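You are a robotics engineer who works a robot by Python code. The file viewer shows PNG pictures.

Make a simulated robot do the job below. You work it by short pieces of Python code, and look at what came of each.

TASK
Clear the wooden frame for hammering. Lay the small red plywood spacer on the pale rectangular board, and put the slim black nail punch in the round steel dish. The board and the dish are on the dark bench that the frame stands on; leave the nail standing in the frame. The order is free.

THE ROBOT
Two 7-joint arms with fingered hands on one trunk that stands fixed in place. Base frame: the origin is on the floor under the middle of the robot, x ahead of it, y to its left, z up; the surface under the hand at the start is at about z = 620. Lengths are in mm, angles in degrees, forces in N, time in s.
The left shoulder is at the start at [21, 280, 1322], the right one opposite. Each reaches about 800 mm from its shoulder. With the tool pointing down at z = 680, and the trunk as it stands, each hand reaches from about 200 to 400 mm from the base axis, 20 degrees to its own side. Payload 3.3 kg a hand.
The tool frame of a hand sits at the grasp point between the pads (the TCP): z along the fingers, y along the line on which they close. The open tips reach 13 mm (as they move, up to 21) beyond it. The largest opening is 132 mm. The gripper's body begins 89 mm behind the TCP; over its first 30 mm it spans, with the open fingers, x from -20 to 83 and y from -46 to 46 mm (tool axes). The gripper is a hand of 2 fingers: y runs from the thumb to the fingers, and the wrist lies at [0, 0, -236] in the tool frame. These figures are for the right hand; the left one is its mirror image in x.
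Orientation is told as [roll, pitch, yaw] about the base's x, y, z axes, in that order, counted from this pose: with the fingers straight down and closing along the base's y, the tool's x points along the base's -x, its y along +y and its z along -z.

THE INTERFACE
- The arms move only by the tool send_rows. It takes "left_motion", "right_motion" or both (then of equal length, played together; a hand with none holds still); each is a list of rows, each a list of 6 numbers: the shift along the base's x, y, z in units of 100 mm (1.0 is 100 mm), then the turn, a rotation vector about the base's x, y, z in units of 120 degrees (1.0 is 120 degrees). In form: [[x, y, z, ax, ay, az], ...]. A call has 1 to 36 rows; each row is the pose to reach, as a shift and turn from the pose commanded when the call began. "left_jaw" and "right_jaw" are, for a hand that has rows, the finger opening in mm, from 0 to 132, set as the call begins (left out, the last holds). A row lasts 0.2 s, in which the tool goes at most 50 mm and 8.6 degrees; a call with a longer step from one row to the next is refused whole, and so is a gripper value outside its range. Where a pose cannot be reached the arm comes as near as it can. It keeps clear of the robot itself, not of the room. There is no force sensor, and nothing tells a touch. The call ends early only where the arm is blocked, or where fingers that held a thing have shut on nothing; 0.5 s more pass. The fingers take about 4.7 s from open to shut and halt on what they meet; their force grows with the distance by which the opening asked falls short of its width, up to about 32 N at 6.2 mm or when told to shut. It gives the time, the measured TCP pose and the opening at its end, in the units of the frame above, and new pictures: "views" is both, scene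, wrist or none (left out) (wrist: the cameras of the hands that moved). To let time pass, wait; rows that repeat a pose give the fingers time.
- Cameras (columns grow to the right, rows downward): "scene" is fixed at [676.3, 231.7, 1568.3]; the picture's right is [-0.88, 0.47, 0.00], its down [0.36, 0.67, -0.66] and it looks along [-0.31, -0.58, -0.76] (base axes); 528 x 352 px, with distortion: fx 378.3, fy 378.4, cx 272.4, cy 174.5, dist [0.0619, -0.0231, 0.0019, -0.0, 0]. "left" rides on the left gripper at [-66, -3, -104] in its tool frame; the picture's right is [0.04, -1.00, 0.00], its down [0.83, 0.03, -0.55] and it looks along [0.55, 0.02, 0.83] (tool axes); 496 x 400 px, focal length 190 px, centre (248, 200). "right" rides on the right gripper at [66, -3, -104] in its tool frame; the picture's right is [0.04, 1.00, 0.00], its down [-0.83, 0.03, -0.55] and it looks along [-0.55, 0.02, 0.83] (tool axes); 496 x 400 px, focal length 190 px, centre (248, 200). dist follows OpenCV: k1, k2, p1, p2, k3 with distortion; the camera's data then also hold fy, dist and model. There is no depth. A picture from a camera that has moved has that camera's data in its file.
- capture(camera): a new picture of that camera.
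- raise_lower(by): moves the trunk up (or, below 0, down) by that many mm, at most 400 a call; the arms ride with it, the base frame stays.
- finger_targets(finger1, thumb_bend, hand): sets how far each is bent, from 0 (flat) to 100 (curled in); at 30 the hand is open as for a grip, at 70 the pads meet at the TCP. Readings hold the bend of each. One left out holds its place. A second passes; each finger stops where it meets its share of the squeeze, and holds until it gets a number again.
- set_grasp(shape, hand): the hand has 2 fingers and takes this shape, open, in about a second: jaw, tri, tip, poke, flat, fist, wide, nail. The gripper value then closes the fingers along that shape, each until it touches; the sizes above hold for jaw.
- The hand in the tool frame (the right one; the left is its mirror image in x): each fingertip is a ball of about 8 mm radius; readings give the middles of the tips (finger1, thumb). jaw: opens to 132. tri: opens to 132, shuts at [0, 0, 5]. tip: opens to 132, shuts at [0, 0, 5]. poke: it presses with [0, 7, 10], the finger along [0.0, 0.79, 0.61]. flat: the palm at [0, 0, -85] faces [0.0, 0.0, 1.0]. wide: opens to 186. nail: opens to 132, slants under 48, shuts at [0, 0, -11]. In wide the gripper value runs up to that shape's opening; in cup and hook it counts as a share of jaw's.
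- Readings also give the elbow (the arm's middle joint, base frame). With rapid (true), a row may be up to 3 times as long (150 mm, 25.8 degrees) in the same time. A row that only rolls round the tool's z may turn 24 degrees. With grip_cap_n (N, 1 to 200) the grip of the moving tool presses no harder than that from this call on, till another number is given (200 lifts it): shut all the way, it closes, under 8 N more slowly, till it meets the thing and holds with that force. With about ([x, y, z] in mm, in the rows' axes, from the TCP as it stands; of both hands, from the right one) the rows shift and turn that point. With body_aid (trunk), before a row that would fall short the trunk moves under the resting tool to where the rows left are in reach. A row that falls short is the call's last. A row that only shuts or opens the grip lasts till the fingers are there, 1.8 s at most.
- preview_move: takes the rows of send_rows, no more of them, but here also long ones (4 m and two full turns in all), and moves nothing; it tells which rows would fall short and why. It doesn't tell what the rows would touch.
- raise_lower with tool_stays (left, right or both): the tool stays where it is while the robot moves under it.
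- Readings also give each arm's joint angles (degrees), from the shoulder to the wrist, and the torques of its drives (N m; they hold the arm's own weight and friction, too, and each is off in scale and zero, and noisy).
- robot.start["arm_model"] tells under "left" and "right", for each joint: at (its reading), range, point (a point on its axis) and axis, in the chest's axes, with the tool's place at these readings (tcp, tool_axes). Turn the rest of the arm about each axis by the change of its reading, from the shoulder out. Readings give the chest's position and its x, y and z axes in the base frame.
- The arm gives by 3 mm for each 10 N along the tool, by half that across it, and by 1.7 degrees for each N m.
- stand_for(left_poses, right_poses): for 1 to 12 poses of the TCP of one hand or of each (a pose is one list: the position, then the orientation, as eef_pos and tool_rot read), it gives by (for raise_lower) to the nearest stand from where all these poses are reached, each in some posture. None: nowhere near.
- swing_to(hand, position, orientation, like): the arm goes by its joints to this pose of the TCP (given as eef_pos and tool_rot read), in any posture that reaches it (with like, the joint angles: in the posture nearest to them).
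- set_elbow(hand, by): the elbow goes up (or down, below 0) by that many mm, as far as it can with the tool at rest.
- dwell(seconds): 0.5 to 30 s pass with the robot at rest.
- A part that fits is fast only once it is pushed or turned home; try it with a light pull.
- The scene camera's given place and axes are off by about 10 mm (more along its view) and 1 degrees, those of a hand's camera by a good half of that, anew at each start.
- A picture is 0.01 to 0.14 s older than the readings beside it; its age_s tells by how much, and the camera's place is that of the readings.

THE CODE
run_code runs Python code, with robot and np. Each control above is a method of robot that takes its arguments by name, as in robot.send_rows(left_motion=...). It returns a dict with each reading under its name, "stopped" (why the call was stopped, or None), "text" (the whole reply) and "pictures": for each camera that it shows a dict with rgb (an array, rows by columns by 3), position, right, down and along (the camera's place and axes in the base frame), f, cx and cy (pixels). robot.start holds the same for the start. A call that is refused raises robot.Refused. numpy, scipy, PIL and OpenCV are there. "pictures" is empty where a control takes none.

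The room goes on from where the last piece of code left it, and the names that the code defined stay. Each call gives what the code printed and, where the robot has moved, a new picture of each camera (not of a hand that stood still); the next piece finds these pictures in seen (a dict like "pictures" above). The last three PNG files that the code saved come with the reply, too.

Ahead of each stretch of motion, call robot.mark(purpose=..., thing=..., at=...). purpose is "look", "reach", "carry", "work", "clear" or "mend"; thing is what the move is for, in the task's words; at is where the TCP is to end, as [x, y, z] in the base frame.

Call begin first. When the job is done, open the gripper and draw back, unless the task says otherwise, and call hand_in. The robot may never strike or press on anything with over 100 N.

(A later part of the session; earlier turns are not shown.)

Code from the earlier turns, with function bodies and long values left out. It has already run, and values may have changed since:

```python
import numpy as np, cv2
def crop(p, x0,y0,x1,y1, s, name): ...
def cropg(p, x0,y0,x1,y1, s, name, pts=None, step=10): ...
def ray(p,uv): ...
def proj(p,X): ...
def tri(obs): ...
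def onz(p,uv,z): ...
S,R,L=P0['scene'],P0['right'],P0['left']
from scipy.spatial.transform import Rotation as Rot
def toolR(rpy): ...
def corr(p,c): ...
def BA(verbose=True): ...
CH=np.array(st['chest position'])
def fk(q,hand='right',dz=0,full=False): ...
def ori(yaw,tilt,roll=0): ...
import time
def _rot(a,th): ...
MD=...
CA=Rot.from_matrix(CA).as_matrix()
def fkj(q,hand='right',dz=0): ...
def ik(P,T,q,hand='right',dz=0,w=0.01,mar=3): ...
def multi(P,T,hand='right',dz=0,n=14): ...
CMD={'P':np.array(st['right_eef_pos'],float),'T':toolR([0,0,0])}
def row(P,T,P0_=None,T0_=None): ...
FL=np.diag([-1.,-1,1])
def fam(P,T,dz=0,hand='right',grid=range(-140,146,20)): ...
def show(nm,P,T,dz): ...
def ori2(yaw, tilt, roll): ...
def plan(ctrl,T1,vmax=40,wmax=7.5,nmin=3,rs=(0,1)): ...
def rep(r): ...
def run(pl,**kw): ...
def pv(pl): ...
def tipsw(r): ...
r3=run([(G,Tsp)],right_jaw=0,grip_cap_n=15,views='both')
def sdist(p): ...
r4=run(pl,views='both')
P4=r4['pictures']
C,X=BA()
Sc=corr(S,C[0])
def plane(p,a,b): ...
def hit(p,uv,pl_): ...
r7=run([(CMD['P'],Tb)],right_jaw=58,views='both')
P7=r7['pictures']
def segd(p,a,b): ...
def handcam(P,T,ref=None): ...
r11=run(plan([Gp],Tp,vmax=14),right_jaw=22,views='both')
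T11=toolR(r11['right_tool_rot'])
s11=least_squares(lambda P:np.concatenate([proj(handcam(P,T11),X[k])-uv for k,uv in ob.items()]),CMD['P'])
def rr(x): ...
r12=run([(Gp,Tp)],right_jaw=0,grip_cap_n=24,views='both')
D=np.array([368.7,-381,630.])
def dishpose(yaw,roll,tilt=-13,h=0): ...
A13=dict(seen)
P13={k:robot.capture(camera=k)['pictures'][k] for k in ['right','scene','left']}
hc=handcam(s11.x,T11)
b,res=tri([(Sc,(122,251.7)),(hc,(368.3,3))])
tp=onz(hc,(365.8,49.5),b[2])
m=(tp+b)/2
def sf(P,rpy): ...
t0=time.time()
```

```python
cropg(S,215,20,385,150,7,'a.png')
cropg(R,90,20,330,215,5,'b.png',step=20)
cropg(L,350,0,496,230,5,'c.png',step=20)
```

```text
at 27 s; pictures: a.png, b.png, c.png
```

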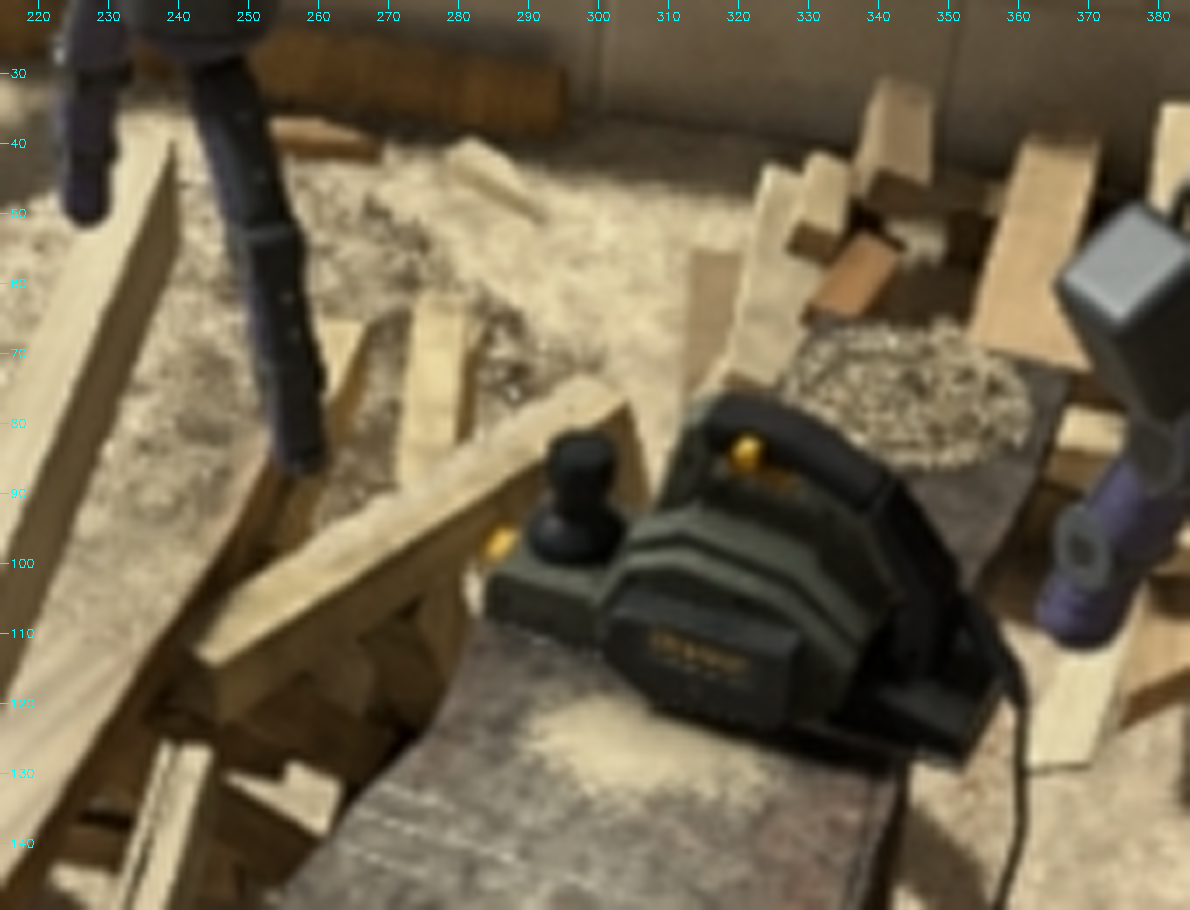

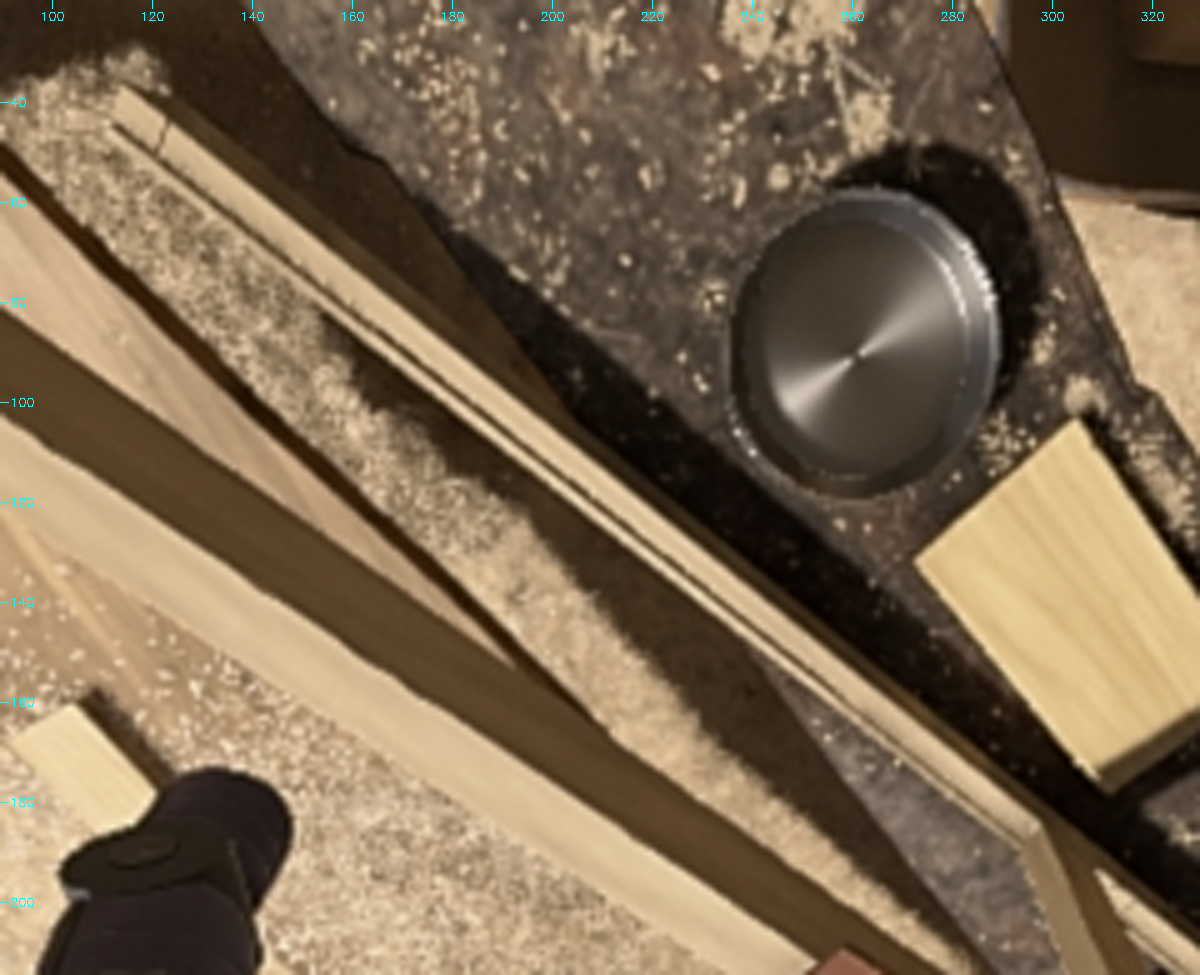

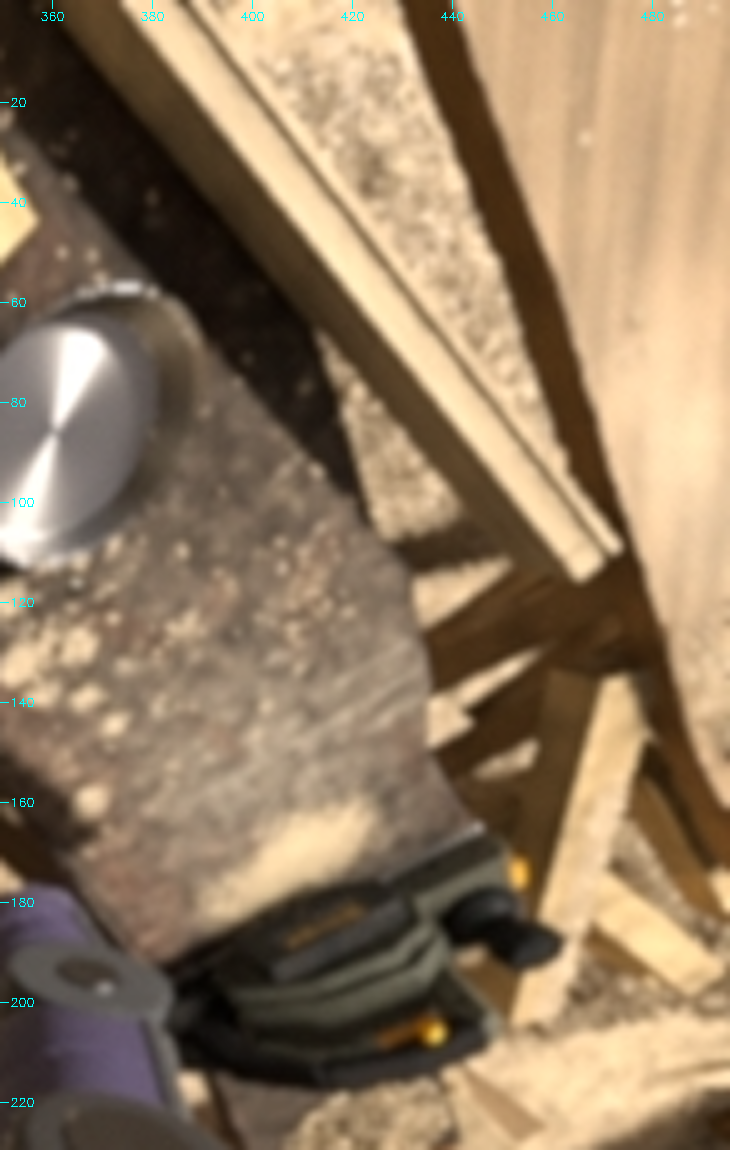

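```python
Rc=corr(R,C[1]);Lc=corr(L,C[2])
def tco(p): return 0.593*p[0]+0.805*p[1]
for n,o in [('rail end in',[(Sc,(244.8,126.3)),(Rc,(113.3,36.5)),(Lc,(465.7,116.3))]),('rail end out',[(Sc,(237.7,125.5)),(Rc,(111,45)),(Lc,(474.5,109.5))]),
 ('knob',[(Sc,(297.5,84)),(Lc,(458,188))]),('yellow',[(Sc,(321,84.5)),(Lc,(436,206))]),('yellow2',[(Sc,(286,97.5)),(Lc,(453,174))])]:
    x,e=tri(o);print(n,x,e,round(sdist(x),1),round(tco(x)))
plL=plane(Lc,(373.5,0),(465.7,116.3));plS=plane(Sc,(244.8,126.3),(196.5,290))
for uv in [(113.3,36.5),(200,106.5),(298,184.5)]:
    x=hit(Rc,uv,plS);print('in edge',x,sdist(x),tco(x))
for uv in [(373.5,0),(420,59)]:
    x=hit(Lc,uv,plS);print('in edge L',x,sdist(x),tco(x))
fp=(np.array([0.805,-0.593,0])*653,np.array([0.805,-0.593,0]))
print('top rail bottom',[hit(Sc,uv,fp) for uv in [(240,57),(214,120),(174.5,224)]],'stile',tco(hit(Sc,(174.5,224),fp)),hit(Sc,(196.5,290),fp))
print('low rail bottom',[hit(Lc,uv,fp) for uv in [(412,63),(452,111)]])
def fkr(r,hand='right'):
    global CH,CA
    a,b=CH,CA;CH=np.array(r['chest position'],float);CA=Rot.from_matrix(np.array(r['chest axes']).T).as_matrix()
    o=fkj(np.array(r[hand+'_joint angles']),hand);CH,CA=a,b;return o
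o=fkr(r7);print(o[0],r7['right_eef_pos'],o[2],[(p-Sc['position'])@Sc['along'] for p in o[2]])
cropg(P7['scene'],215,40,465,290,5,'a.png',[proj(Sc,p) for p in o[2]],step=20)
o=fkr(r4);print(o[2],[(p-Sc['position'])@Sc['along'] for p in o[2]])
cropg(P4['scene'],200,0,400,220,6,'b.png',[proj(Sc,p) for p in o[2]],step=20)
o=fkr(r12);print(o[2],[(p-Sc['position'])@Sc['along'] for p in o[2]])
cropg(P13['scene'],130,0,330,220,6,'c.png',[proj(Sc,p) for p in o[2]],step=20)
```

```text
rail end in [ 271.4 -736.6  672.1] [2.1, 1.0, 1.1] 9.7 -432
rail end out [ 291.1 -747.9  675.5] [1.2, 3.2, 2.6] -12.9 -429
knob [  73.2 -707.1  803. ] [0.4, 0.4] 186.8 -526
yellow [   2.7 -667.5  803.8] [1.5, 1.5] 267.0 -536
yellow2 [  65.  -796.8  686.3] [1.1, 1.1] 140.2 -603
in edge [ 260.8 -797.   565.8] -17.57740303432945 -486.9009535859744
in edge [ 426.9 -574.3  561.6] -19.177143538521364 -209.17293978877603
in edge [ 648.5 -228.7  659.4] 7.379358699654176 200.46335867652473
in edge L [ 562.4 -343.1  663.9] 8.839794651519924 57.282151413099825
in edge L [ 434.3 -511.9  673.5] 11.809691549187619 -154.5227697353974
top rail bottom [array([ 267.1, -738.2,  945.8]), array([ 456.9, -480.6,  963.2]), array([ 641.7, -229.7,  962.4])] stile 195.59838980655567 [ 642.1 -229.2  676.8]
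low rail bottom [array([ 426. , -522.5,  631.9]), array([ 284.3, -714.9,  639.5])]
[ 504.3 -219.4  658.6] [506.8, -222.5, 655.1] [[  34.7 -211.8 1072.3]
 [  34.8 -277.9 1072.4]
 [ 117.5 -251.3 1081.3]
 [ 318.2 -206.3 1080.8]
 [ 431.  -300.7  945.1]
 [ 441.9 -284.7  877. ]
 [ 456.4 -269.5  826.2]] [np.float64(832.0285798488111), np.float64(870.8875295710942), np.float64(822.7063009358191), np.float64(733.7254807284562), np.float64(855.1000146154728), np.float64(893.01019367562), np.float64(917.4221765824349)]
[[  21.9 -212.8 1321.7]
 [  21.9 -278.9 1321.7]
 [ 103.  -249.4 1335. ]
 [ 302.3 -199.7 1347.5]
 [ 419.9 -310.7 1229.8]
 [ 430.5 -294.7 1161.7]
 [ 444.6 -279.5 1110.7]] [np.float64(650.7610708079789), np.float64(689.6263694363984), np.float64(636.963195021257), np.float64(535.9553737599167), np.float64(652.219691375032), np.float64(690.2605899735559), np.float64(714.8906919410495)]
[[  21.7 -213.5 1321.9]
 [  21.7 -279.6 1321.9]
 [ 105.4 -257.  1332.8]
 [ 308.6 -226.8 1343. ]
 [ 496.3 -280.5 1299.4]
 [ 528.3 -263.  1238.7]
 [ 546.3 -259.5 1186.8]] [np.float64(651.104657837372), np.float64(689.9748923695088), np.float64(642.3595273133045), np.float64(553.2701421991027), np.float64(558.6190802461624), np.float64(583.5551174401152), np.float64(614.5440028379594)]
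at 27 s; pictures: a.png, b.png, c.png
```

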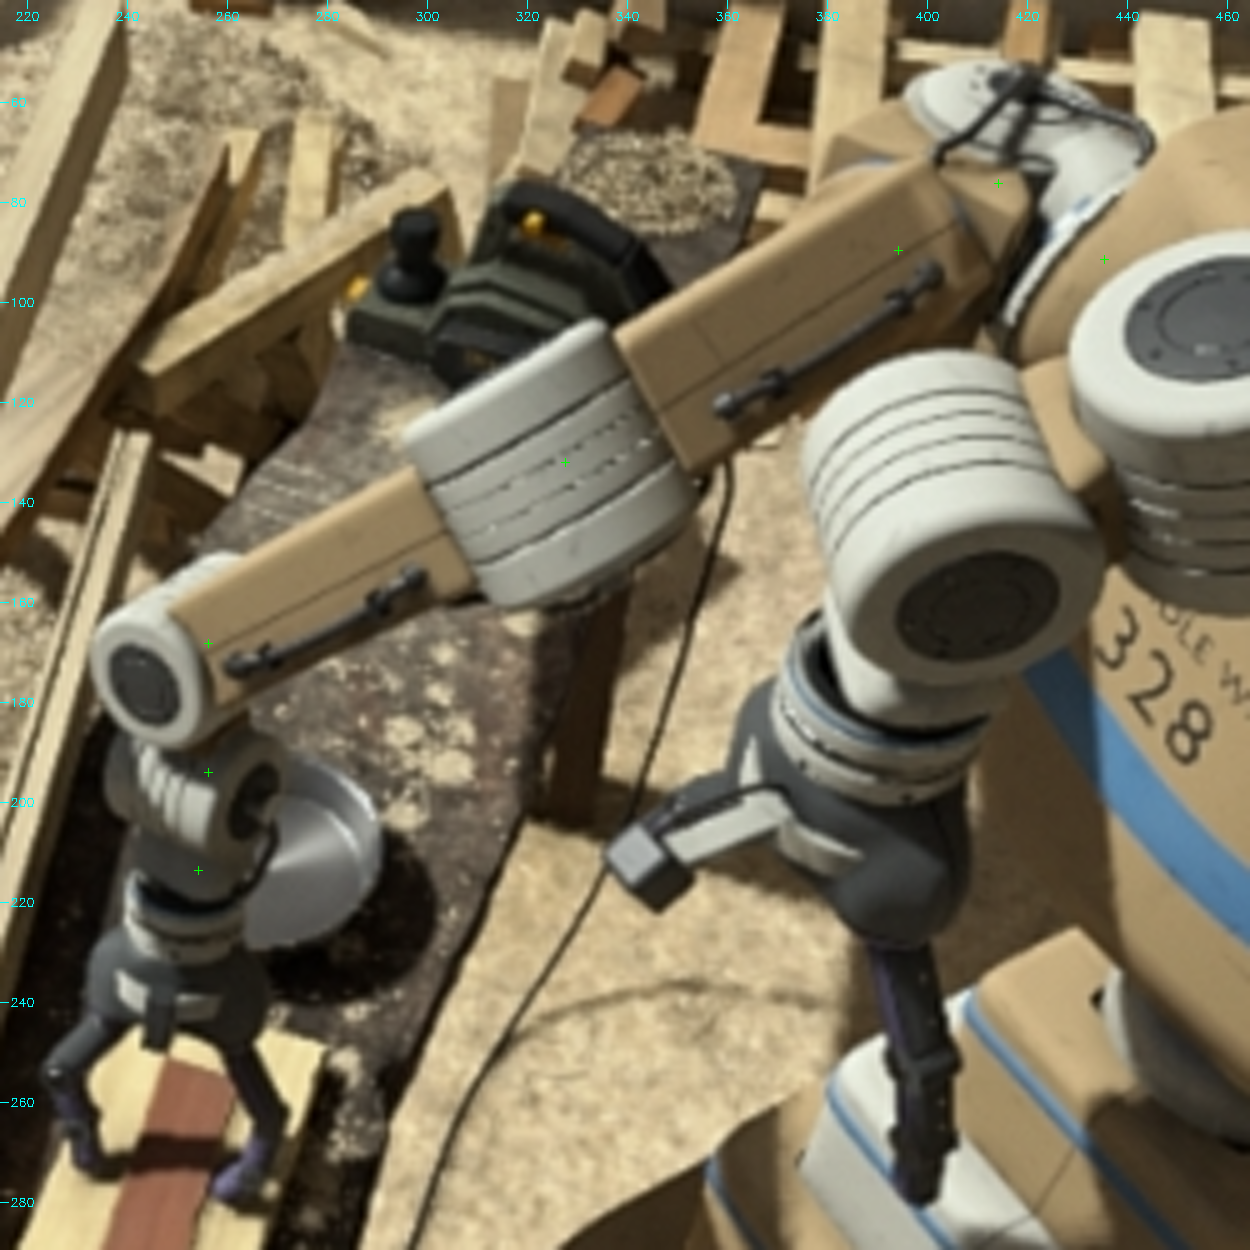

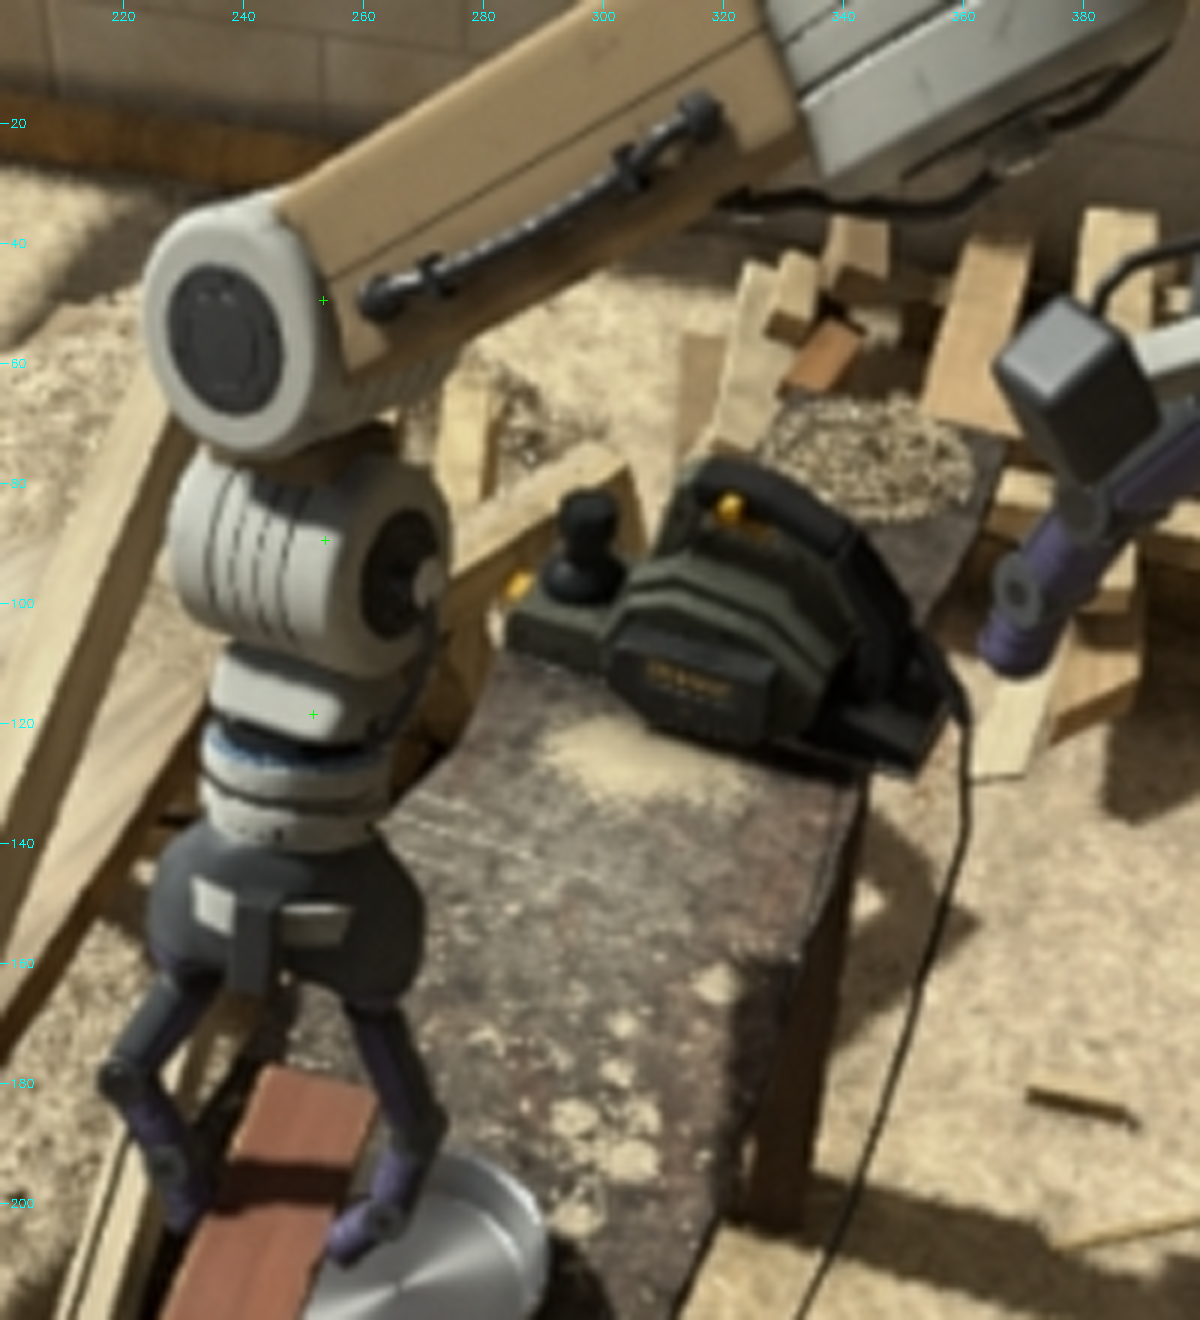

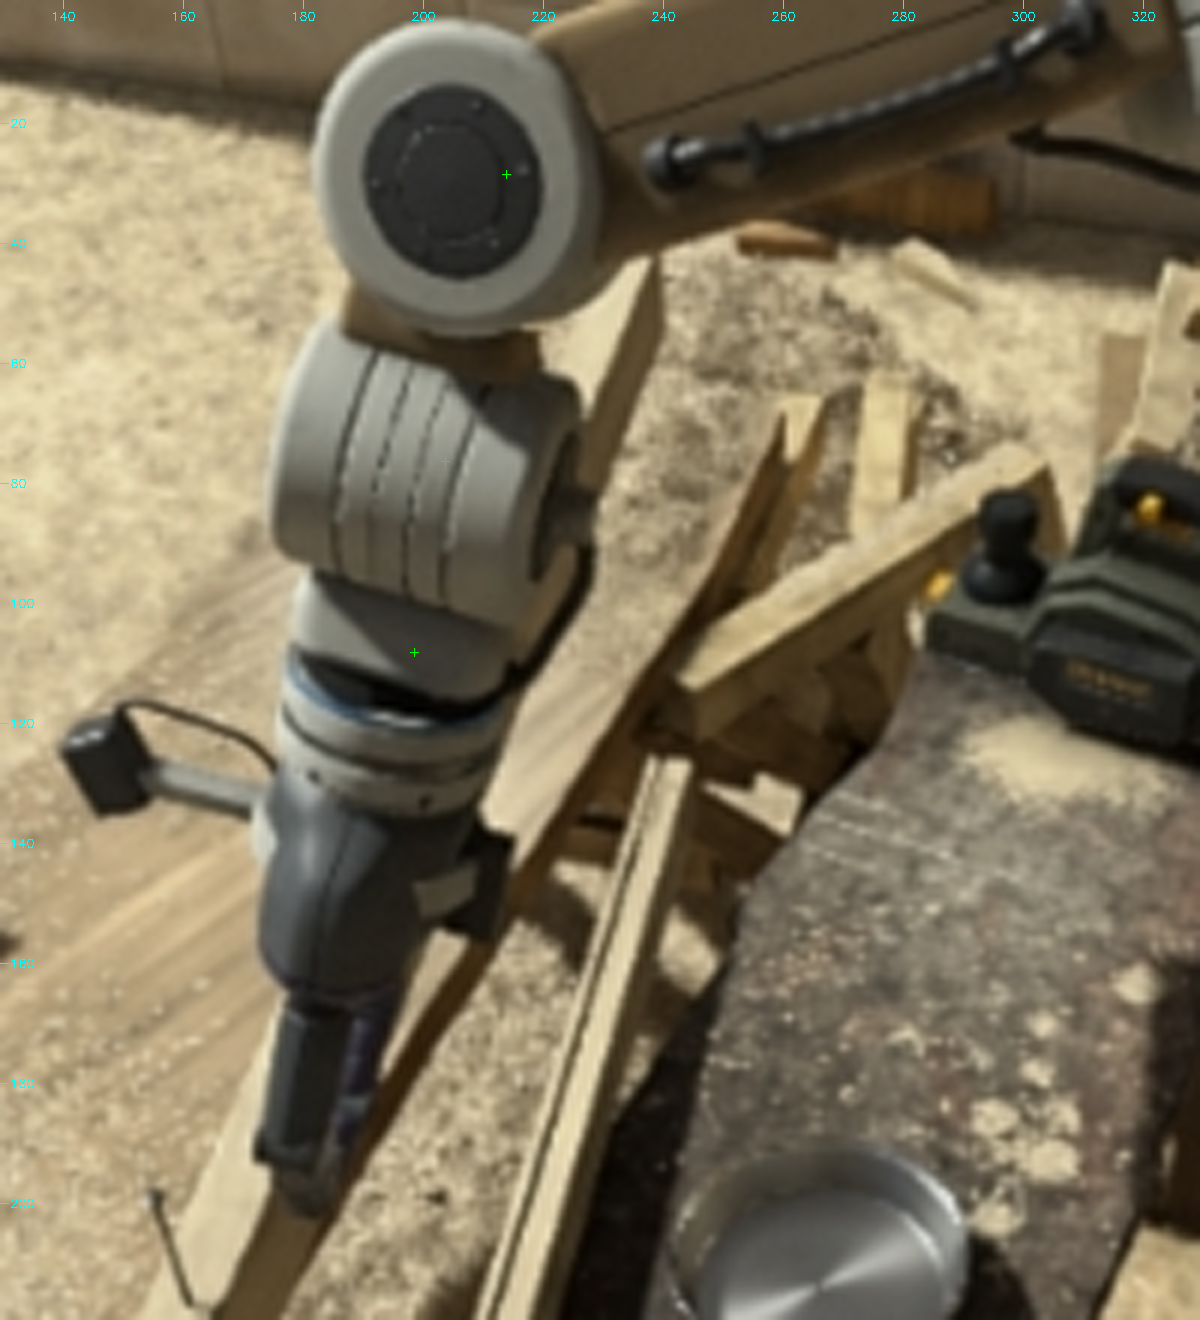

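```python
from scipy.optimize import minimize
CH0,CA0=np.array(r12['chest position'],float),Rot.from_matrix(np.array(r12['chest axes']).T).as_matrix()
def trunk(by):
    th=np.radians(np.interp(-by,[0,150,250,300,400,500,603],[0.47,2,4.5,5.7,9.5,15.5,24.4]))
    return np.array([4.5+212*np.sin(th),-1,1321.4+by]),Rot.from_rotvec([0,th,0]).as_matrix()
def sett(by):
    global CH,CA
    CH,CA=trunk(by)
NS=np.array([0.805,-0.593,0]);NS/=np.linalg.norm(NS)
def rail_d(p,z0=618,z1=671):
    s=np.abs(665-p@NS)-12;h=np.maximum(p[...,2]-z1,z0-p[...,2])
    return np.where((s<0)&(h<0),np.maximum(s,h),np.hypot(np.maximum(s,0),np.maximum(h,0)))
def seg(a,b,n=40): return a+np.linspace(0,1,n)[:,None]*(b-a)
pa=(b-tp)/np.linalg.norm(b-tp);pn=np.array([-pa[1],pa[0],0]);print(np.degrees(np.arctan2(pa[1],pa[0])))
sett(-603)
rg=MD['right']['rg']
def best(B,zt,qi,q4min=12):
    def f(q):
        P,T,pts,_=fkj(q);return -rail_d(seg(pts[3],pts[4],200)).min()
    def c(q):
        P,T,pts,_=fkj(q);return np.r_[P+zt*T[:,2]-B,100*T[2,1],100*T[:,1]@pa]
    bd=[(a+3,b_-3) for a,b_ in rg];bd[3]=(q4min,140)
    s=minimize(f,qi,constraints=dict(type='eq',fun=c),bounds=bd,method='SLSQP',options=dict(maxiter=150))
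    P,T,pts,_=fkj(s.x)
    return s.x,-s.fun,np.degrees(np.arccos(-T[2,2])),np.abs(c(s.x)).max()
for zt in [5,-11]:
  for d in [0,10,25,40,60]:
    for qi in ([115,20,100,20,50,0,100],[115,25,-100,20,-50,0,-100]):
        q,cl,ti,er=best(tp+d*pa+[0,0,5],zt,qi);print(zt,d,q,round(cl,1),round(ti,1),round(er,2))
print(robot.preview_move(right_motion=[[0,0,0.1,0,0,0]]).keys())
print('bench edge',[onz(Lc,uv,618) for uv in [(247,0),(280,47),(310,90),(345,150),(375,188)]])
```

```text
-25.5048386745176
5 0 [118.7  14.1 104.6  24.1  55.9   7.1 161.1] 57.1 32.2 0.0
5 0 [ 119.3   31.3 -108.3   24.   -56.8    4.3 -156.4] 57.1 32.5 0.0
5 10 [117.4  14.8 103.   21.4  54.    5.6 163.4] 51.3 34.4 0.0
5 10 [ 117.8   30.6 -105.5   21.4  -54.8    2.5 -158.9] 51.3 34.6 0.0
5 25 [116.1  15.3 104.2  20.2  49.4   5.2 163.2] 41.6 37.7 0.0
5 25 [ 116.2   30.3 -105.    20.2  -50.4    1.5 -159.3] 41.7 38.0 0.0
5 40 [114.7  15.7 106.3  19.4  44.2   5.1 162.2] 30.4 41.3 0.0
5 40 [ 114.6   30.1 -105.1   19.5  -45.4    0.7 -159.1] 30.4 41.7 0.0
5 60 [112.8  16.  111.2  19.   35.9   5.2 158.7] 12.2 46.6 0.0
5 60 [ 112.2   29.9 -106.9   18.9  -37.6   -0.1 -157.3] 12.2 47.1 0.0
-11 0 [115.9  15.1 103.5  20.8  52.9   5.4 163.7] 40.2 34.1 0.0
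-11 0 [ 116.    30.5 -104.2   20.8  -53.8    2.  -159.5] 40.2 34.4 0.0
-11 10 [115.   15.4 104.5  20.1  49.7   5.2 163.4] 33.8 36.5 0.0
-11 10 [ 115.    30.3 -104.    20.1  -50.7    1.3 -159.7] 33.9 36.8 0.0
-11 25 [113.7  15.7 106.7  19.3  44.3   5.2 162.3] 22.9 40.3 0.0
-11 25 [ 113.3   30.1 -103.9   19.2  -45.6    0.4 -159.7] 22.9 40.6 0.0
-11 40 [112.3  16.  110.3  19.   38.    5.3 159.6] 9.9 44.4 0.0
-11 40 [ 111.7   29.9 -105.4   19.   -39.6   -0.1 -158.2] 9.9 44.8 0.0
-11 60 [112.8  11.2 123.6  32.4  21.6  -1.3 145. ] -11.5 53.9 0.0
-11 60 [ 113.4   29.5 -133.6   25.4  -23.9    4.8 -132.9] -10.6 51.4 0.0
dict_keys(['stopped', 'text', 'every row is in reach', 'right fingertips at the last pose, as now bent (base frame)', 'pictures'])
bench edge [array([584.6, -20.6, 618. ]), array([ 481.1, -116. ,  618. ]), array([ 364.6, -222.6,  618. ]), array([ 152.3, -390.8,  618. ]), array([ -28.7, -568.1,  618. ])]
at 27 s; pictures: scene
```

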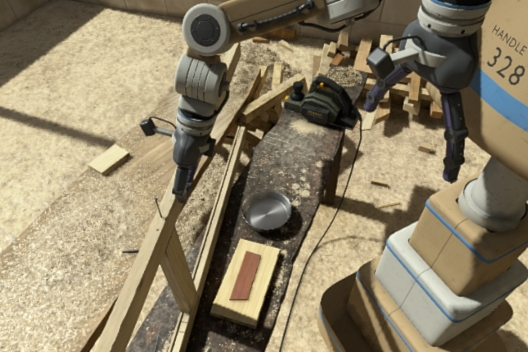

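```python
print(r12['right_bend'],r12['right_joint torques'],r3['right_bend'],r11['right_bend'])
rad=np.array([np.cos(np.radians(-23.3)),np.sin(np.radians(-23.3)),0])
def onrad(sd,z):
    p=tp+rad*((665-tp@NS)-sd)/(rad@NS);p[2]=z;return p
def Tf(tilt,az=-25.5): return ori2(az,-tilt,0)@FL
def clear(q):
    P,T,pts,_=fkj(q)
    parts={'upper':(seg(pts[1],pts[3]),45),'elbow':(pts[3][None],60),'fore':(seg(pts[3],pts[4],100),33),'wrist':(seg(pts[4],pts[5]),45),'hand':(seg(pts[5],P-100*T[:,2]),40),'cam':((P+T@[68,0,-104])[None],22),'fing':(seg(P-90*T[:,2],P+5*T[:,2]),14)}
    o={}
    for nm,f in [('low',lambda p:rail_d(p)),('top',lambda p:rail_d(p,955,1006)),('dish',lambda p:np.hypot(np.maximum(np.linalg.norm(p[:,:2]-D[:2],axis=1)-75,0),np.maximum(p[:,2]-658,0)))]:
        v=min((float(f(p).min()-r),k) for k,(p,r) in parts.items());o[nm]=(round(v[0]),v[1])
    return o
def sim(q,seq,ev=1):
    for i,(p,t,by) in enumerate(seq):
        sett(by);q,e=ik(np.array(p,float),t,q,mar=5)
        if i%ev==0 or i==len(seq)-1: print(by,np.round(p),np.round(q).astype(int),round(e,1),clear(q))
    return q
A0=onrad(70,1000);B0=onrad(-140,905)
print(A0,B0)
pl1=plan([CMD['P']-60*NS+[0,0,10],A0+[60,80,10],A0],Tf(35),vmax=42)
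sv=dict(CMD);CMD['P'],CMD['T']=A0,Tf(35)
pl3=plan([onrad(-60,1000),B0],Tf(45),vmax=36);CMD.update(sv)
pv(pl1+pl3)
q=sim(np.array(r12['right_joint angles']),[(p,t,0) for p,t in pl1])
q=sim(q,[(p-[0,0,250],t,-250) for p,t in [(A0,Tf(35))]+pl3])
q=sim(q,[(B0-[0,0,250],Tf(45),by) for by in np.linspace(-250,-603,8)])
q=sim(q,[(p,Tf(t),-603) for p,t in zip(np.linspace(B0-[0,0,250],tp+[0,0,10],8),np.linspace(45,34,8))])
```

```text
[72.0, 70.0] [24.33, -0.92, -3.75, -1.96, -0.18, -0.15, 0.02] [57.0, 58.0] [63.0, 63.0]
[ 430.7 -418.5 1000. ] [ 628.7 -503.8  905. ]
every row is in reach
right fingertips at the last pose, as now bent (base frame): [[630.0, -510.0, 899.0], [634.0, -499.0, 900.0]]
0 [ 601. -245. 1017.] [ 99 -18 124  50  55  13  -2] 0.0 {'low': (328, 'fing'), 'top': (9, 'fing'), 'dish': (391, 'fing')}
0 [ 587. -244. 1018.] [107 -18 142  62  40  18 -19] 5.6 {'low': (330, 'fing'), 'top': (17, 'fing'), 'dish': (387, 'fing')}
0 [ 569. -251. 1019.] [108 -18 142  67  40  16 -23] 21.3 {'low': (329, 'fing'), 'top': (16, 'fing'), 'dish': (380, 'fing')}
0 [ 548. -267. 1018.] [110 -18 142  76  39  11 -31] 33.6 {'low': (328, 'fing'), 'top': (16, 'fing'), 'dish': (368, 'fing')}
0 [ 525. -291. 1015.] [113 -18 142  88  37   2 -40] 38.7 {'low': (326, 'fing'), 'top': (18, 'fing'), 'dish': (354, 'fing')}
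0 [ 501. -321. 1012.] [115 -18 142  99  35  -7 -49] 35.3 {'low': (324, 'fing'), 'top': (23, 'fing'), 'dish': (342, 'fing')}
0 [ 478. -352. 1008.] [115 -18 142 108  32 -16 -55] 25.9 {'low': (321, 'fing'), 'top': (30, 'fing'), 'dish': (334, 'fing')}
0 [ 458. -381. 1005.] [115 -18 142 114  30 -23 -59] 14.6 {'low': (319, 'fing'), 'top': (35, 'fing'), 'dish': (329, 'fing')}
0 [ 442. -404. 1002.] [114 -18 142 119  27 -29 -61] 4.6 {'low': (317, 'fing'), 'top': (39, 'fing'), 'dish': (326, 'fing')}
0 [ 431. -418. 1000.] [113 -18 141 121  26 -33 -62] 0.0 {'low': (316, 'fing'), 'top': (41, 'fing'), 'dish': (324, 'fing')}
-250 [ 431. -418.  750.] [117 -18 141 124  28 -36 -64] 0.0 {'low': (79, 'fing'), 'top': (80, 'cam'), 'dish': (74, 'fing')}
-250 [ 447. -426.  750.] [116 -17 140 120  27 -34 -63] 0.0 {'low': (69, 'fing'), 'top': (71, 'cam'), 'dish': (75, 'fing')}
-250 [ 471. -436.  747.] [114 -15 140 115  26 -31 -61] 0.0 {'low': (59, 'fing'), 'top': (65, 'cam'), 'dish': (82, 'fing')}
-250 [ 498. -448.  742.] [112 -13 139 107  24 -29 -58] 0.0 {'low': (53, 'fing'), 'top': (67, 'cam'), 'dish': (95, 'fing')}
-250 [ 527. -460.  732.] [109 -11 139  99  21 -26 -56] 0.0 {'low': (48, 'fing'), 'top': (65, 'hand'), 'dish': (112, 'fing')}
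-250 [ 555. -472.  719.] [104  -8 140  89  19 -23 -53] 0.0 {'low': (55, 'fing'), 'top': (49, 'wrist'), 'dish': (113, 'hand')}
-250 [ 581. -483.  702.] [100  -5 140  79  16 -20 -51] 0.0 {'low': (64, 'fing'), 'top': (39, 'wrist'), 'dish': (111, 'hand')}
-250 [ 602. -492.  684.] [ 95  -2 141  69  13 -17 -49] 0.0 {'low': (52, 'hand'), 'top': (37, 'wrist'), 'dish': (112, 'hand')}
-250 [ 618. -499.  668.] [ 90   1 142  59  11 -14 -48] 0.0 {'low': (43, 'hand'), 'top': (42, 'wrist'), 'dish': (111, 'hand')}
-250 [ 629. -504.  655.] [ 85   3 142  51  10 -11 -46] 0.0 {'low': (40, 'hand'), 'top': (50, 'wrist'), 'dish': (108, 'hand')}
-250.0 [ 629. -504.  655.] [ 85   3 142  51  10 -11 -46] 0.0 {'low': (40, 'hand'), 'top': (50, 'wrist'), 'dish': (108, 'hand')}
-300.42857142857144 [ 629. -504.  655.] [ 96   0 139  64  14 -14 -48] 0.0 {'low': (40, 'hand'), 'top': (47, 'wrist'), 'dish': (108, 'hand')}
-350.8571428571429 [ 629. -504.  655.] [107  -3 137  74  19 -15 -51] 0.0 {'low': (40, 'hand'), 'top': (46, 'wrist'), 'dish': (108, 'hand')}
-401.2857142857143 [ 629. -504.  655.] [116  -5 134  81  24 -14 -54] 0.0 {'low': (40, 'hand'), 'top': (46, 'wrist'), 'dish': (108, 'hand')}
-451.7142857142857 [ 629. -504.  655.] [127  -7 130  87  29 -12 -57] 0.0 {'low': (40, 'hand'), 'top': (47, 'wrist'), 'dish': (108, 'hand')}
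-502.14285714285717 [ 629. -504.  655.] [137  -9 127  90  34  -8 -59] 0.0 {'low': (40, 'hand'), 'top': (50, 'wrist'), 'dish': (108, 'hand')}
-552.5714285714286 [ 629. -504.  655.] [147 -11 123  93  39  -3 -62] 0.0 {'low': (40, 'hand'), 'top': (55, 'wrist'), 'dish': (108, 'hand')}
-603.0 [ 629. -504.  655.] [158 -12 119  93  44   3 -63] 0.0 {'low': (40, 'hand'), 'top': (61, 'wrist'), 'dish': (108, 'hand')}
-603 [ 629. -504.  655.] [158 -12 119  93  44   3 -63] 0.0 {'low': (40, 'hand'), 'top': (61, 'wrist'), 'dish': (108, 'hand')}
-603 [ 641. -509.  629.] [154  -9 120  89  43   3 -61] 0.0 {'low': (34, 'hand'), 'top': (69, 'wrist'), 'dish': (104, 'hand')}
-603 [ 653. -514.  602.] [150  -7 122  85  41   3 -60] 0.0 {'low': (30, 'hand'), 'top': (84, 'wrist'), 'dish': (100, 'wrist')}
-603 [ 665. -519.  576.] [146  -4 124  80  40   4 -58] 0.0 {'low': (27, 'hand'), 'top': (103, 'wrist'), 'dish': (94, 'wrist')}
-603 [ 676. -524.  550.] [142  -1 125  73  39   6 -56] 0.0 {'low': (25, 'hand'), 'top': (125, 'wrist'), 'dish': (92, 'wrist')}
-603 [ 688. -529.  524.] [138   2 127  66  38   9 -54] 0.0 {'low': (20, 'wrist'), 'top': (145, 'fore'), 'dish': (83, 'upper')}
-603 [ 700. -535.  497.] [133   6 130  57  36  12 -52] 0.0 {'low': (18, 'wrist'), 'top': (160, 'elbow'), 'dish': (65, 'upper')}
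-603 [ 712. -540.  471.] [128  11 134  45  35  18 -50] 0.0 {'low': (13, 'wrist'), 'top': (175, 'elbow'), 'dish': (42, 'elbow')}
at 27 s; pictures: scene
```

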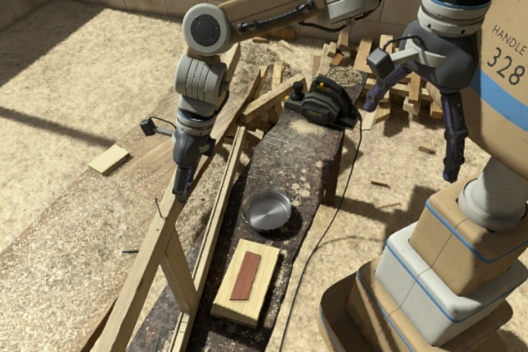

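```python
A0=onrad(65,990);B0=onrad(-142,905)
pl1=plan([CMD['P']-45*NS+[-25,-35,10],A0+[50,70,10],A0],Tf(33),vmax=42,rs=(0.3,1))
sv=dict(CMD);CMD['P'],CMD['T']=A0,Tf(33)
pl3=plan([onrad(-55,985),B0],Tf(45),vmax=36);CMD.update(sv)
pv(pl1+pl3)
q=sim(np.array(r12['right_joint angles']),[(p,t,0) for p,t in pl1])
q=sim(q,[(A0+[0,0,by],Tf(33),by) for by in np.linspace(0,-250,6)])
q=sim(q,[(p-[0,0,250],t,-250) for p,t in pl3])
```

```text
every row is in reach
right fingertips at the last pose, as now bent (base frame): [[632.0, -511.0, 899.0], [636.0, -500.0, 900.0]]
0 [ 597. -253. 1017.] [ 99 -17 123  49  57  12  -2] 0.0 {'low': (328, 'fing'), 'top': (8, 'fing'), 'dish': (387, 'fing')}
0 [ 579. -261. 1018.] [105 -18 133  63  51  12 -14] 0.0 {'low': (329, 'fing'), 'top': (18, 'fing'), 'dish': (379, 'fing')}
0 [ 556. -276. 1016.] [109 -18 137  74  47  10 -23] 0.0 {'low': (329, 'fing'), 'top': (27, 'fing'), 'dish': (367, 'fing')}
0 [ 531. -299. 1013.] [113 -18 142  86  40   5 -34] 4.8 {'low': (326, 'fing'), 'top': (30, 'fing'), 'dish': (352, 'fing')}
0 [ 506. -327. 1007.] [114 -18 142  96  36  -2 -43] 9.8 {'low': (320, 'fing'), 'top': (31, 'fing'), 'dish': (338, 'fing')}
0 [ 482. -356. 1001.] [115 -18 142 104  33 -11 -51] 8.4 {'low': (315, 'fing'), 'top': (33, 'fing'), 'dish': (328, 'fing')}
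0 [ 462. -384.  996.] [114 -18 142 111  30 -19 -56] 3.4 {'low': (311, 'fing'), 'top': (36, 'fing'), 'dish': (320, 'fing')}
0 [ 446. -406.  992.] [112 -18 141 115  28 -25 -59] 0.0 {'low': (307, 'fing'), 'top': (37, 'fing'), 'dish': (316, 'fing')}
0 [ 435. -421.  990.] [111 -17 140 117  28 -30 -62] 0.0 {'low': (305, 'fing'), 'top': (36, 'fing'), 'dish': (314, 'fing')}
0.0 [ 435. -421.  990.] [111 -17 140 117  28 -30 -62] 0.0 {'low': (305, 'fing'), 'top': (36, 'fing'), 'dish': (314, 'fing')}
-50.0 [ 435. -421.  940.] [111 -17 140 118  28 -30 -62] 0.0 {'low': (256, 'fing'), 'top': (40, 'fing'), 'dish': (264, 'fing')}
-100.0 [ 435. -421.  890.] [112 -17 140 118  28 -31 -62] 0.0 {'low': (207, 'fing'), 'top': (31, 'cam'), 'dish': (214, 'fing')}
-150.0 [ 435. -421.  840.] [112 -17 140 119  29 -31 -62] 0.0 {'low': (158, 'fing'), 'top': (31, 'cam'), 'dish': (164, 'fing')}
-200.0 [ 435. -421.  790.] [114 -17 139 120  29 -32 -63] 0.0 {'low': (111, 'fing'), 'top': (45, 'cam'), 'dish': (114, 'fing')}
-250.0 [ 435. -421.  740.] [115 -17 139 121  30 -33 -64] 0.0 {'low': (68, 'fing'), 'top': (83, 'cam'), 'dish': (64, 'fing')}
-250 [ 451. -427.  739.] [114 -17 139 117  29 -31 -62] 0.0 {'low': (58, 'fing'), 'top': (77, 'cam'), 'dish': (66, 'fing')}
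-250 [ 473. -437.  736.] [112 -15 138 112  27 -29 -60] 0.0 {'low': (48, 'fing'), 'top': (74, 'cam'), 'dish': (73, 'fing')}
-250 [ 499. -448.  731.] [110 -13 138 105  25 -27 -57] 0.0 {'low': (42, 'fing'), 'top': (78, 'cam'), 'dish': (87, 'fing')}
-250 [ 527. -460.  722.] [107 -11 138  97  22 -25 -55] 0.0 {'low': (38, 'fing'), 'top': (64, 'wrist'), 'dish': (105, 'fing')}
-250 [ 554. -472.  710.] [103  -8 139  88  19 -23 -52] 0.0 {'low': (49, 'fing'), 'top': (50, 'wrist'), 'dish': (105, 'hand')}
-250 [ 580. -483.  695.] [ 98  -5 139  78  16 -20 -50] 0.0 {'low': (60, 'fing'), 'top': (41, 'wrist'), 'dish': (106, 'hand')}
-250 [ 602. -492.  680.] [ 94  -2 140  68  14 -17 -48] 0.0 {'low': (48, 'hand'), 'top': (38, 'wrist'), 'dish': (109, 'hand')}
-250 [ 619. -500.  666.] [ 89   1 141  58  11 -13 -46] 0.0 {'low': (43, 'hand'), 'top': (42, 'wrist'), 'dish': (110, 'hand')}
-250 [ 631. -505.  655.] [ 85   3 141  50  10 -10 -45] 0.0 {'low': (42, 'hand'), 'top': (49, 'wrist'), 'dish': (110, 'hand')}
at 27 s; pictures: scene
```

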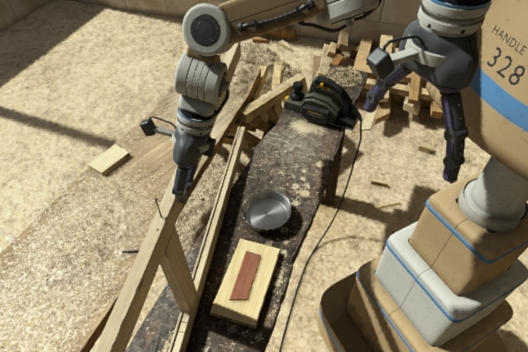

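```python
def sync(r):
    global CH,CA,LAST
    LAST=r
    if r['stopped'] is not None:
        CMD['P']=np.array(r['right_eef_pos'],float);CMD['T']=toolR(r['right_tool_rot'])
    CH=np.array(r['chest position'],float);CA=Rot.from_matrix(np.array(r['chest axes']).T).as_matrix()
    rep(r);q=np.array(r['right_joint angles']);print(' torques',r['right_joint torques'],'bend',r['right_bend'],clear(q),'fk-read',fkj(q)[0]-r['right_eef_pos'])
def run(pl,**kw):
    r=robot.send_rows(right_motion=[row(p,t) for p,t in pl],**kw)
    CMD['P'],CMD['T']=np.array(pl[-1][0],float),pl[-1][1]
    sync(r);return r
def lift(by,stay=False):
    r=robot.raise_lower(by=by,tool_stays='right') if stay else robot.raise_lower(by=by)
    if not stay: CMD['P']=CMD['P']+[0,0,by]
    sync(r);print(' left',r['left_eef_pos'],r['left_tool_rot'],r['chest axes'][0],r['trunk travel left (down, up)']);return r
robot.mark(purpose='mend',thing='black nail punch',at=(tp+[0,0,10]).tolist())
r14=run(pl1,right_jaw=18)
```

```text
stopped stopped in row 1 (right hand): the held thing left the tool; the commanded pose is now the measured one t 27.7 pos [609.6, -249.1, 1013.4] cmd [ 609.6 -249.1 1013.4] rot [-14.7, 12.6, 141.2] w 0.0 tips [[-0.3, 6.0, 5.7], [0.0, -6.8, 4.3]] q [97.7, -15.0, 124.5, 44.8, 56.6, 13.8, -0.4] elbow [308.5, -228.3, 1344.3] chest [6.3, -1.3, 1320.9]
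 torques [23.97, -0.52, -3.75, -1.82, -0.18, -0.17, 0.01] bend [71.0, 70.0] {'low': (326, 'fing'), 'top': (4, 'fing'), 'dish': (391, 'fing')} fk-read [-4.3  1.3  2.2]
at 28 s; pictures: scene
```

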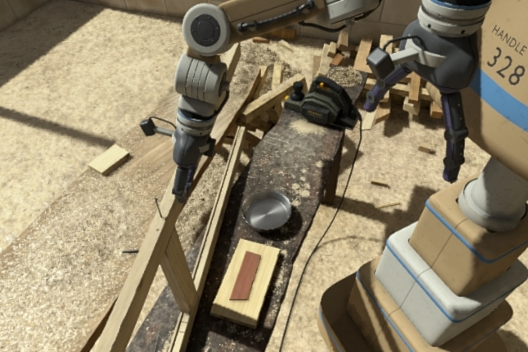

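```python
pl1=plan([CMD['P']-45*NS+[-25,-35,10],A0+[50,70,10],A0],Tf(33),vmax=42,rs=(0.3,1))
assert robot.preview_move(right_motion=[row(p,t) for p,t in pl1+pl3])['text'].startswith('every')
r14=run(pl1,right_jaw=18,views='both');P14=r14['pictures']
q=sim(np.array(r14['right_joint angles']),[(A0+[0,0,by],Tf(33),by) for by in np.linspace(0,-250,6)])
hc=handcam(np.array(r14['right_eef_pos']),toolR(r14['right_tool_rot']))
cropg(P14['right'],0,0,496,300,3,'a.png',[proj(hc,p) for p in [tp,b,D]],step=20)
```

```text
stopped None t 32.7 pos [435.2, -421.8, 989.6] cmd [ 435.4 -420.5  990. ] rot [-0.2, 33.0, 154.6] w 17.7 tips [[-0.5, 17.3, 5.4], [0.8, -17.6, 5.2]] q [15.9, 33.2, -25.0, 115.8, 68.7, -101.4, 76.5] elbow [112.3, -431.1, 1088.2] chest [4.9, -3.5, 1323.4]
 torques [12.67, 3.51, 4.82, 2.84, 0.09, 0.45, 0.0] bend [64.0, 65.0] {'low': (309, 'fing'), 'top': (39, 'fing'), 'dish': (318, 'fing')} fk-read [-4.   0.7  4.5]
0.0 [ 435. -421.  990.] [  16   32  -24  114   69 -101   75] 0.0 {'low': (305, 'fing'), 'top': (36, 'fing'), 'dish': (314, 'fing')}
-50.0 [ 435. -421.  940.] [  16   32  -24  115   69 -101   75] 0.0 {'low': (256, 'fing'), 'top': (40, 'fing'), 'dish': (264, 'fing')}
-100.0 [ 435. -421.  890.] [  17   33  -24  115   69 -101   76] 0.0 {'low': (207, 'fing'), 'top': (31, 'cam'), 'dish': (214, 'fing')}
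-150.0 [ 435. -421.  840.] [  17   33  -24  116   69 -101   76] 0.0 {'low': (158, 'fing'), 'top': (31, 'cam'), 'dish': (164, 'fing')}
-200.0 [ 435. -421.  790.] [  17   34  -25  117   69 -101   77] 0.0 {'low': (111, 'fing'), 'top': (45, 'cam'), 'dish': (114, 'fing')}
-250.0 [ 435. -421.  740.] [  18   35  -25  118   68 -102   78] 0.0 {'low': (68, 'fing'), 'top': (83, 'cam'), 'dish': (64, 'fing')}
at 33 s; pictures: scene, right, a.png
```

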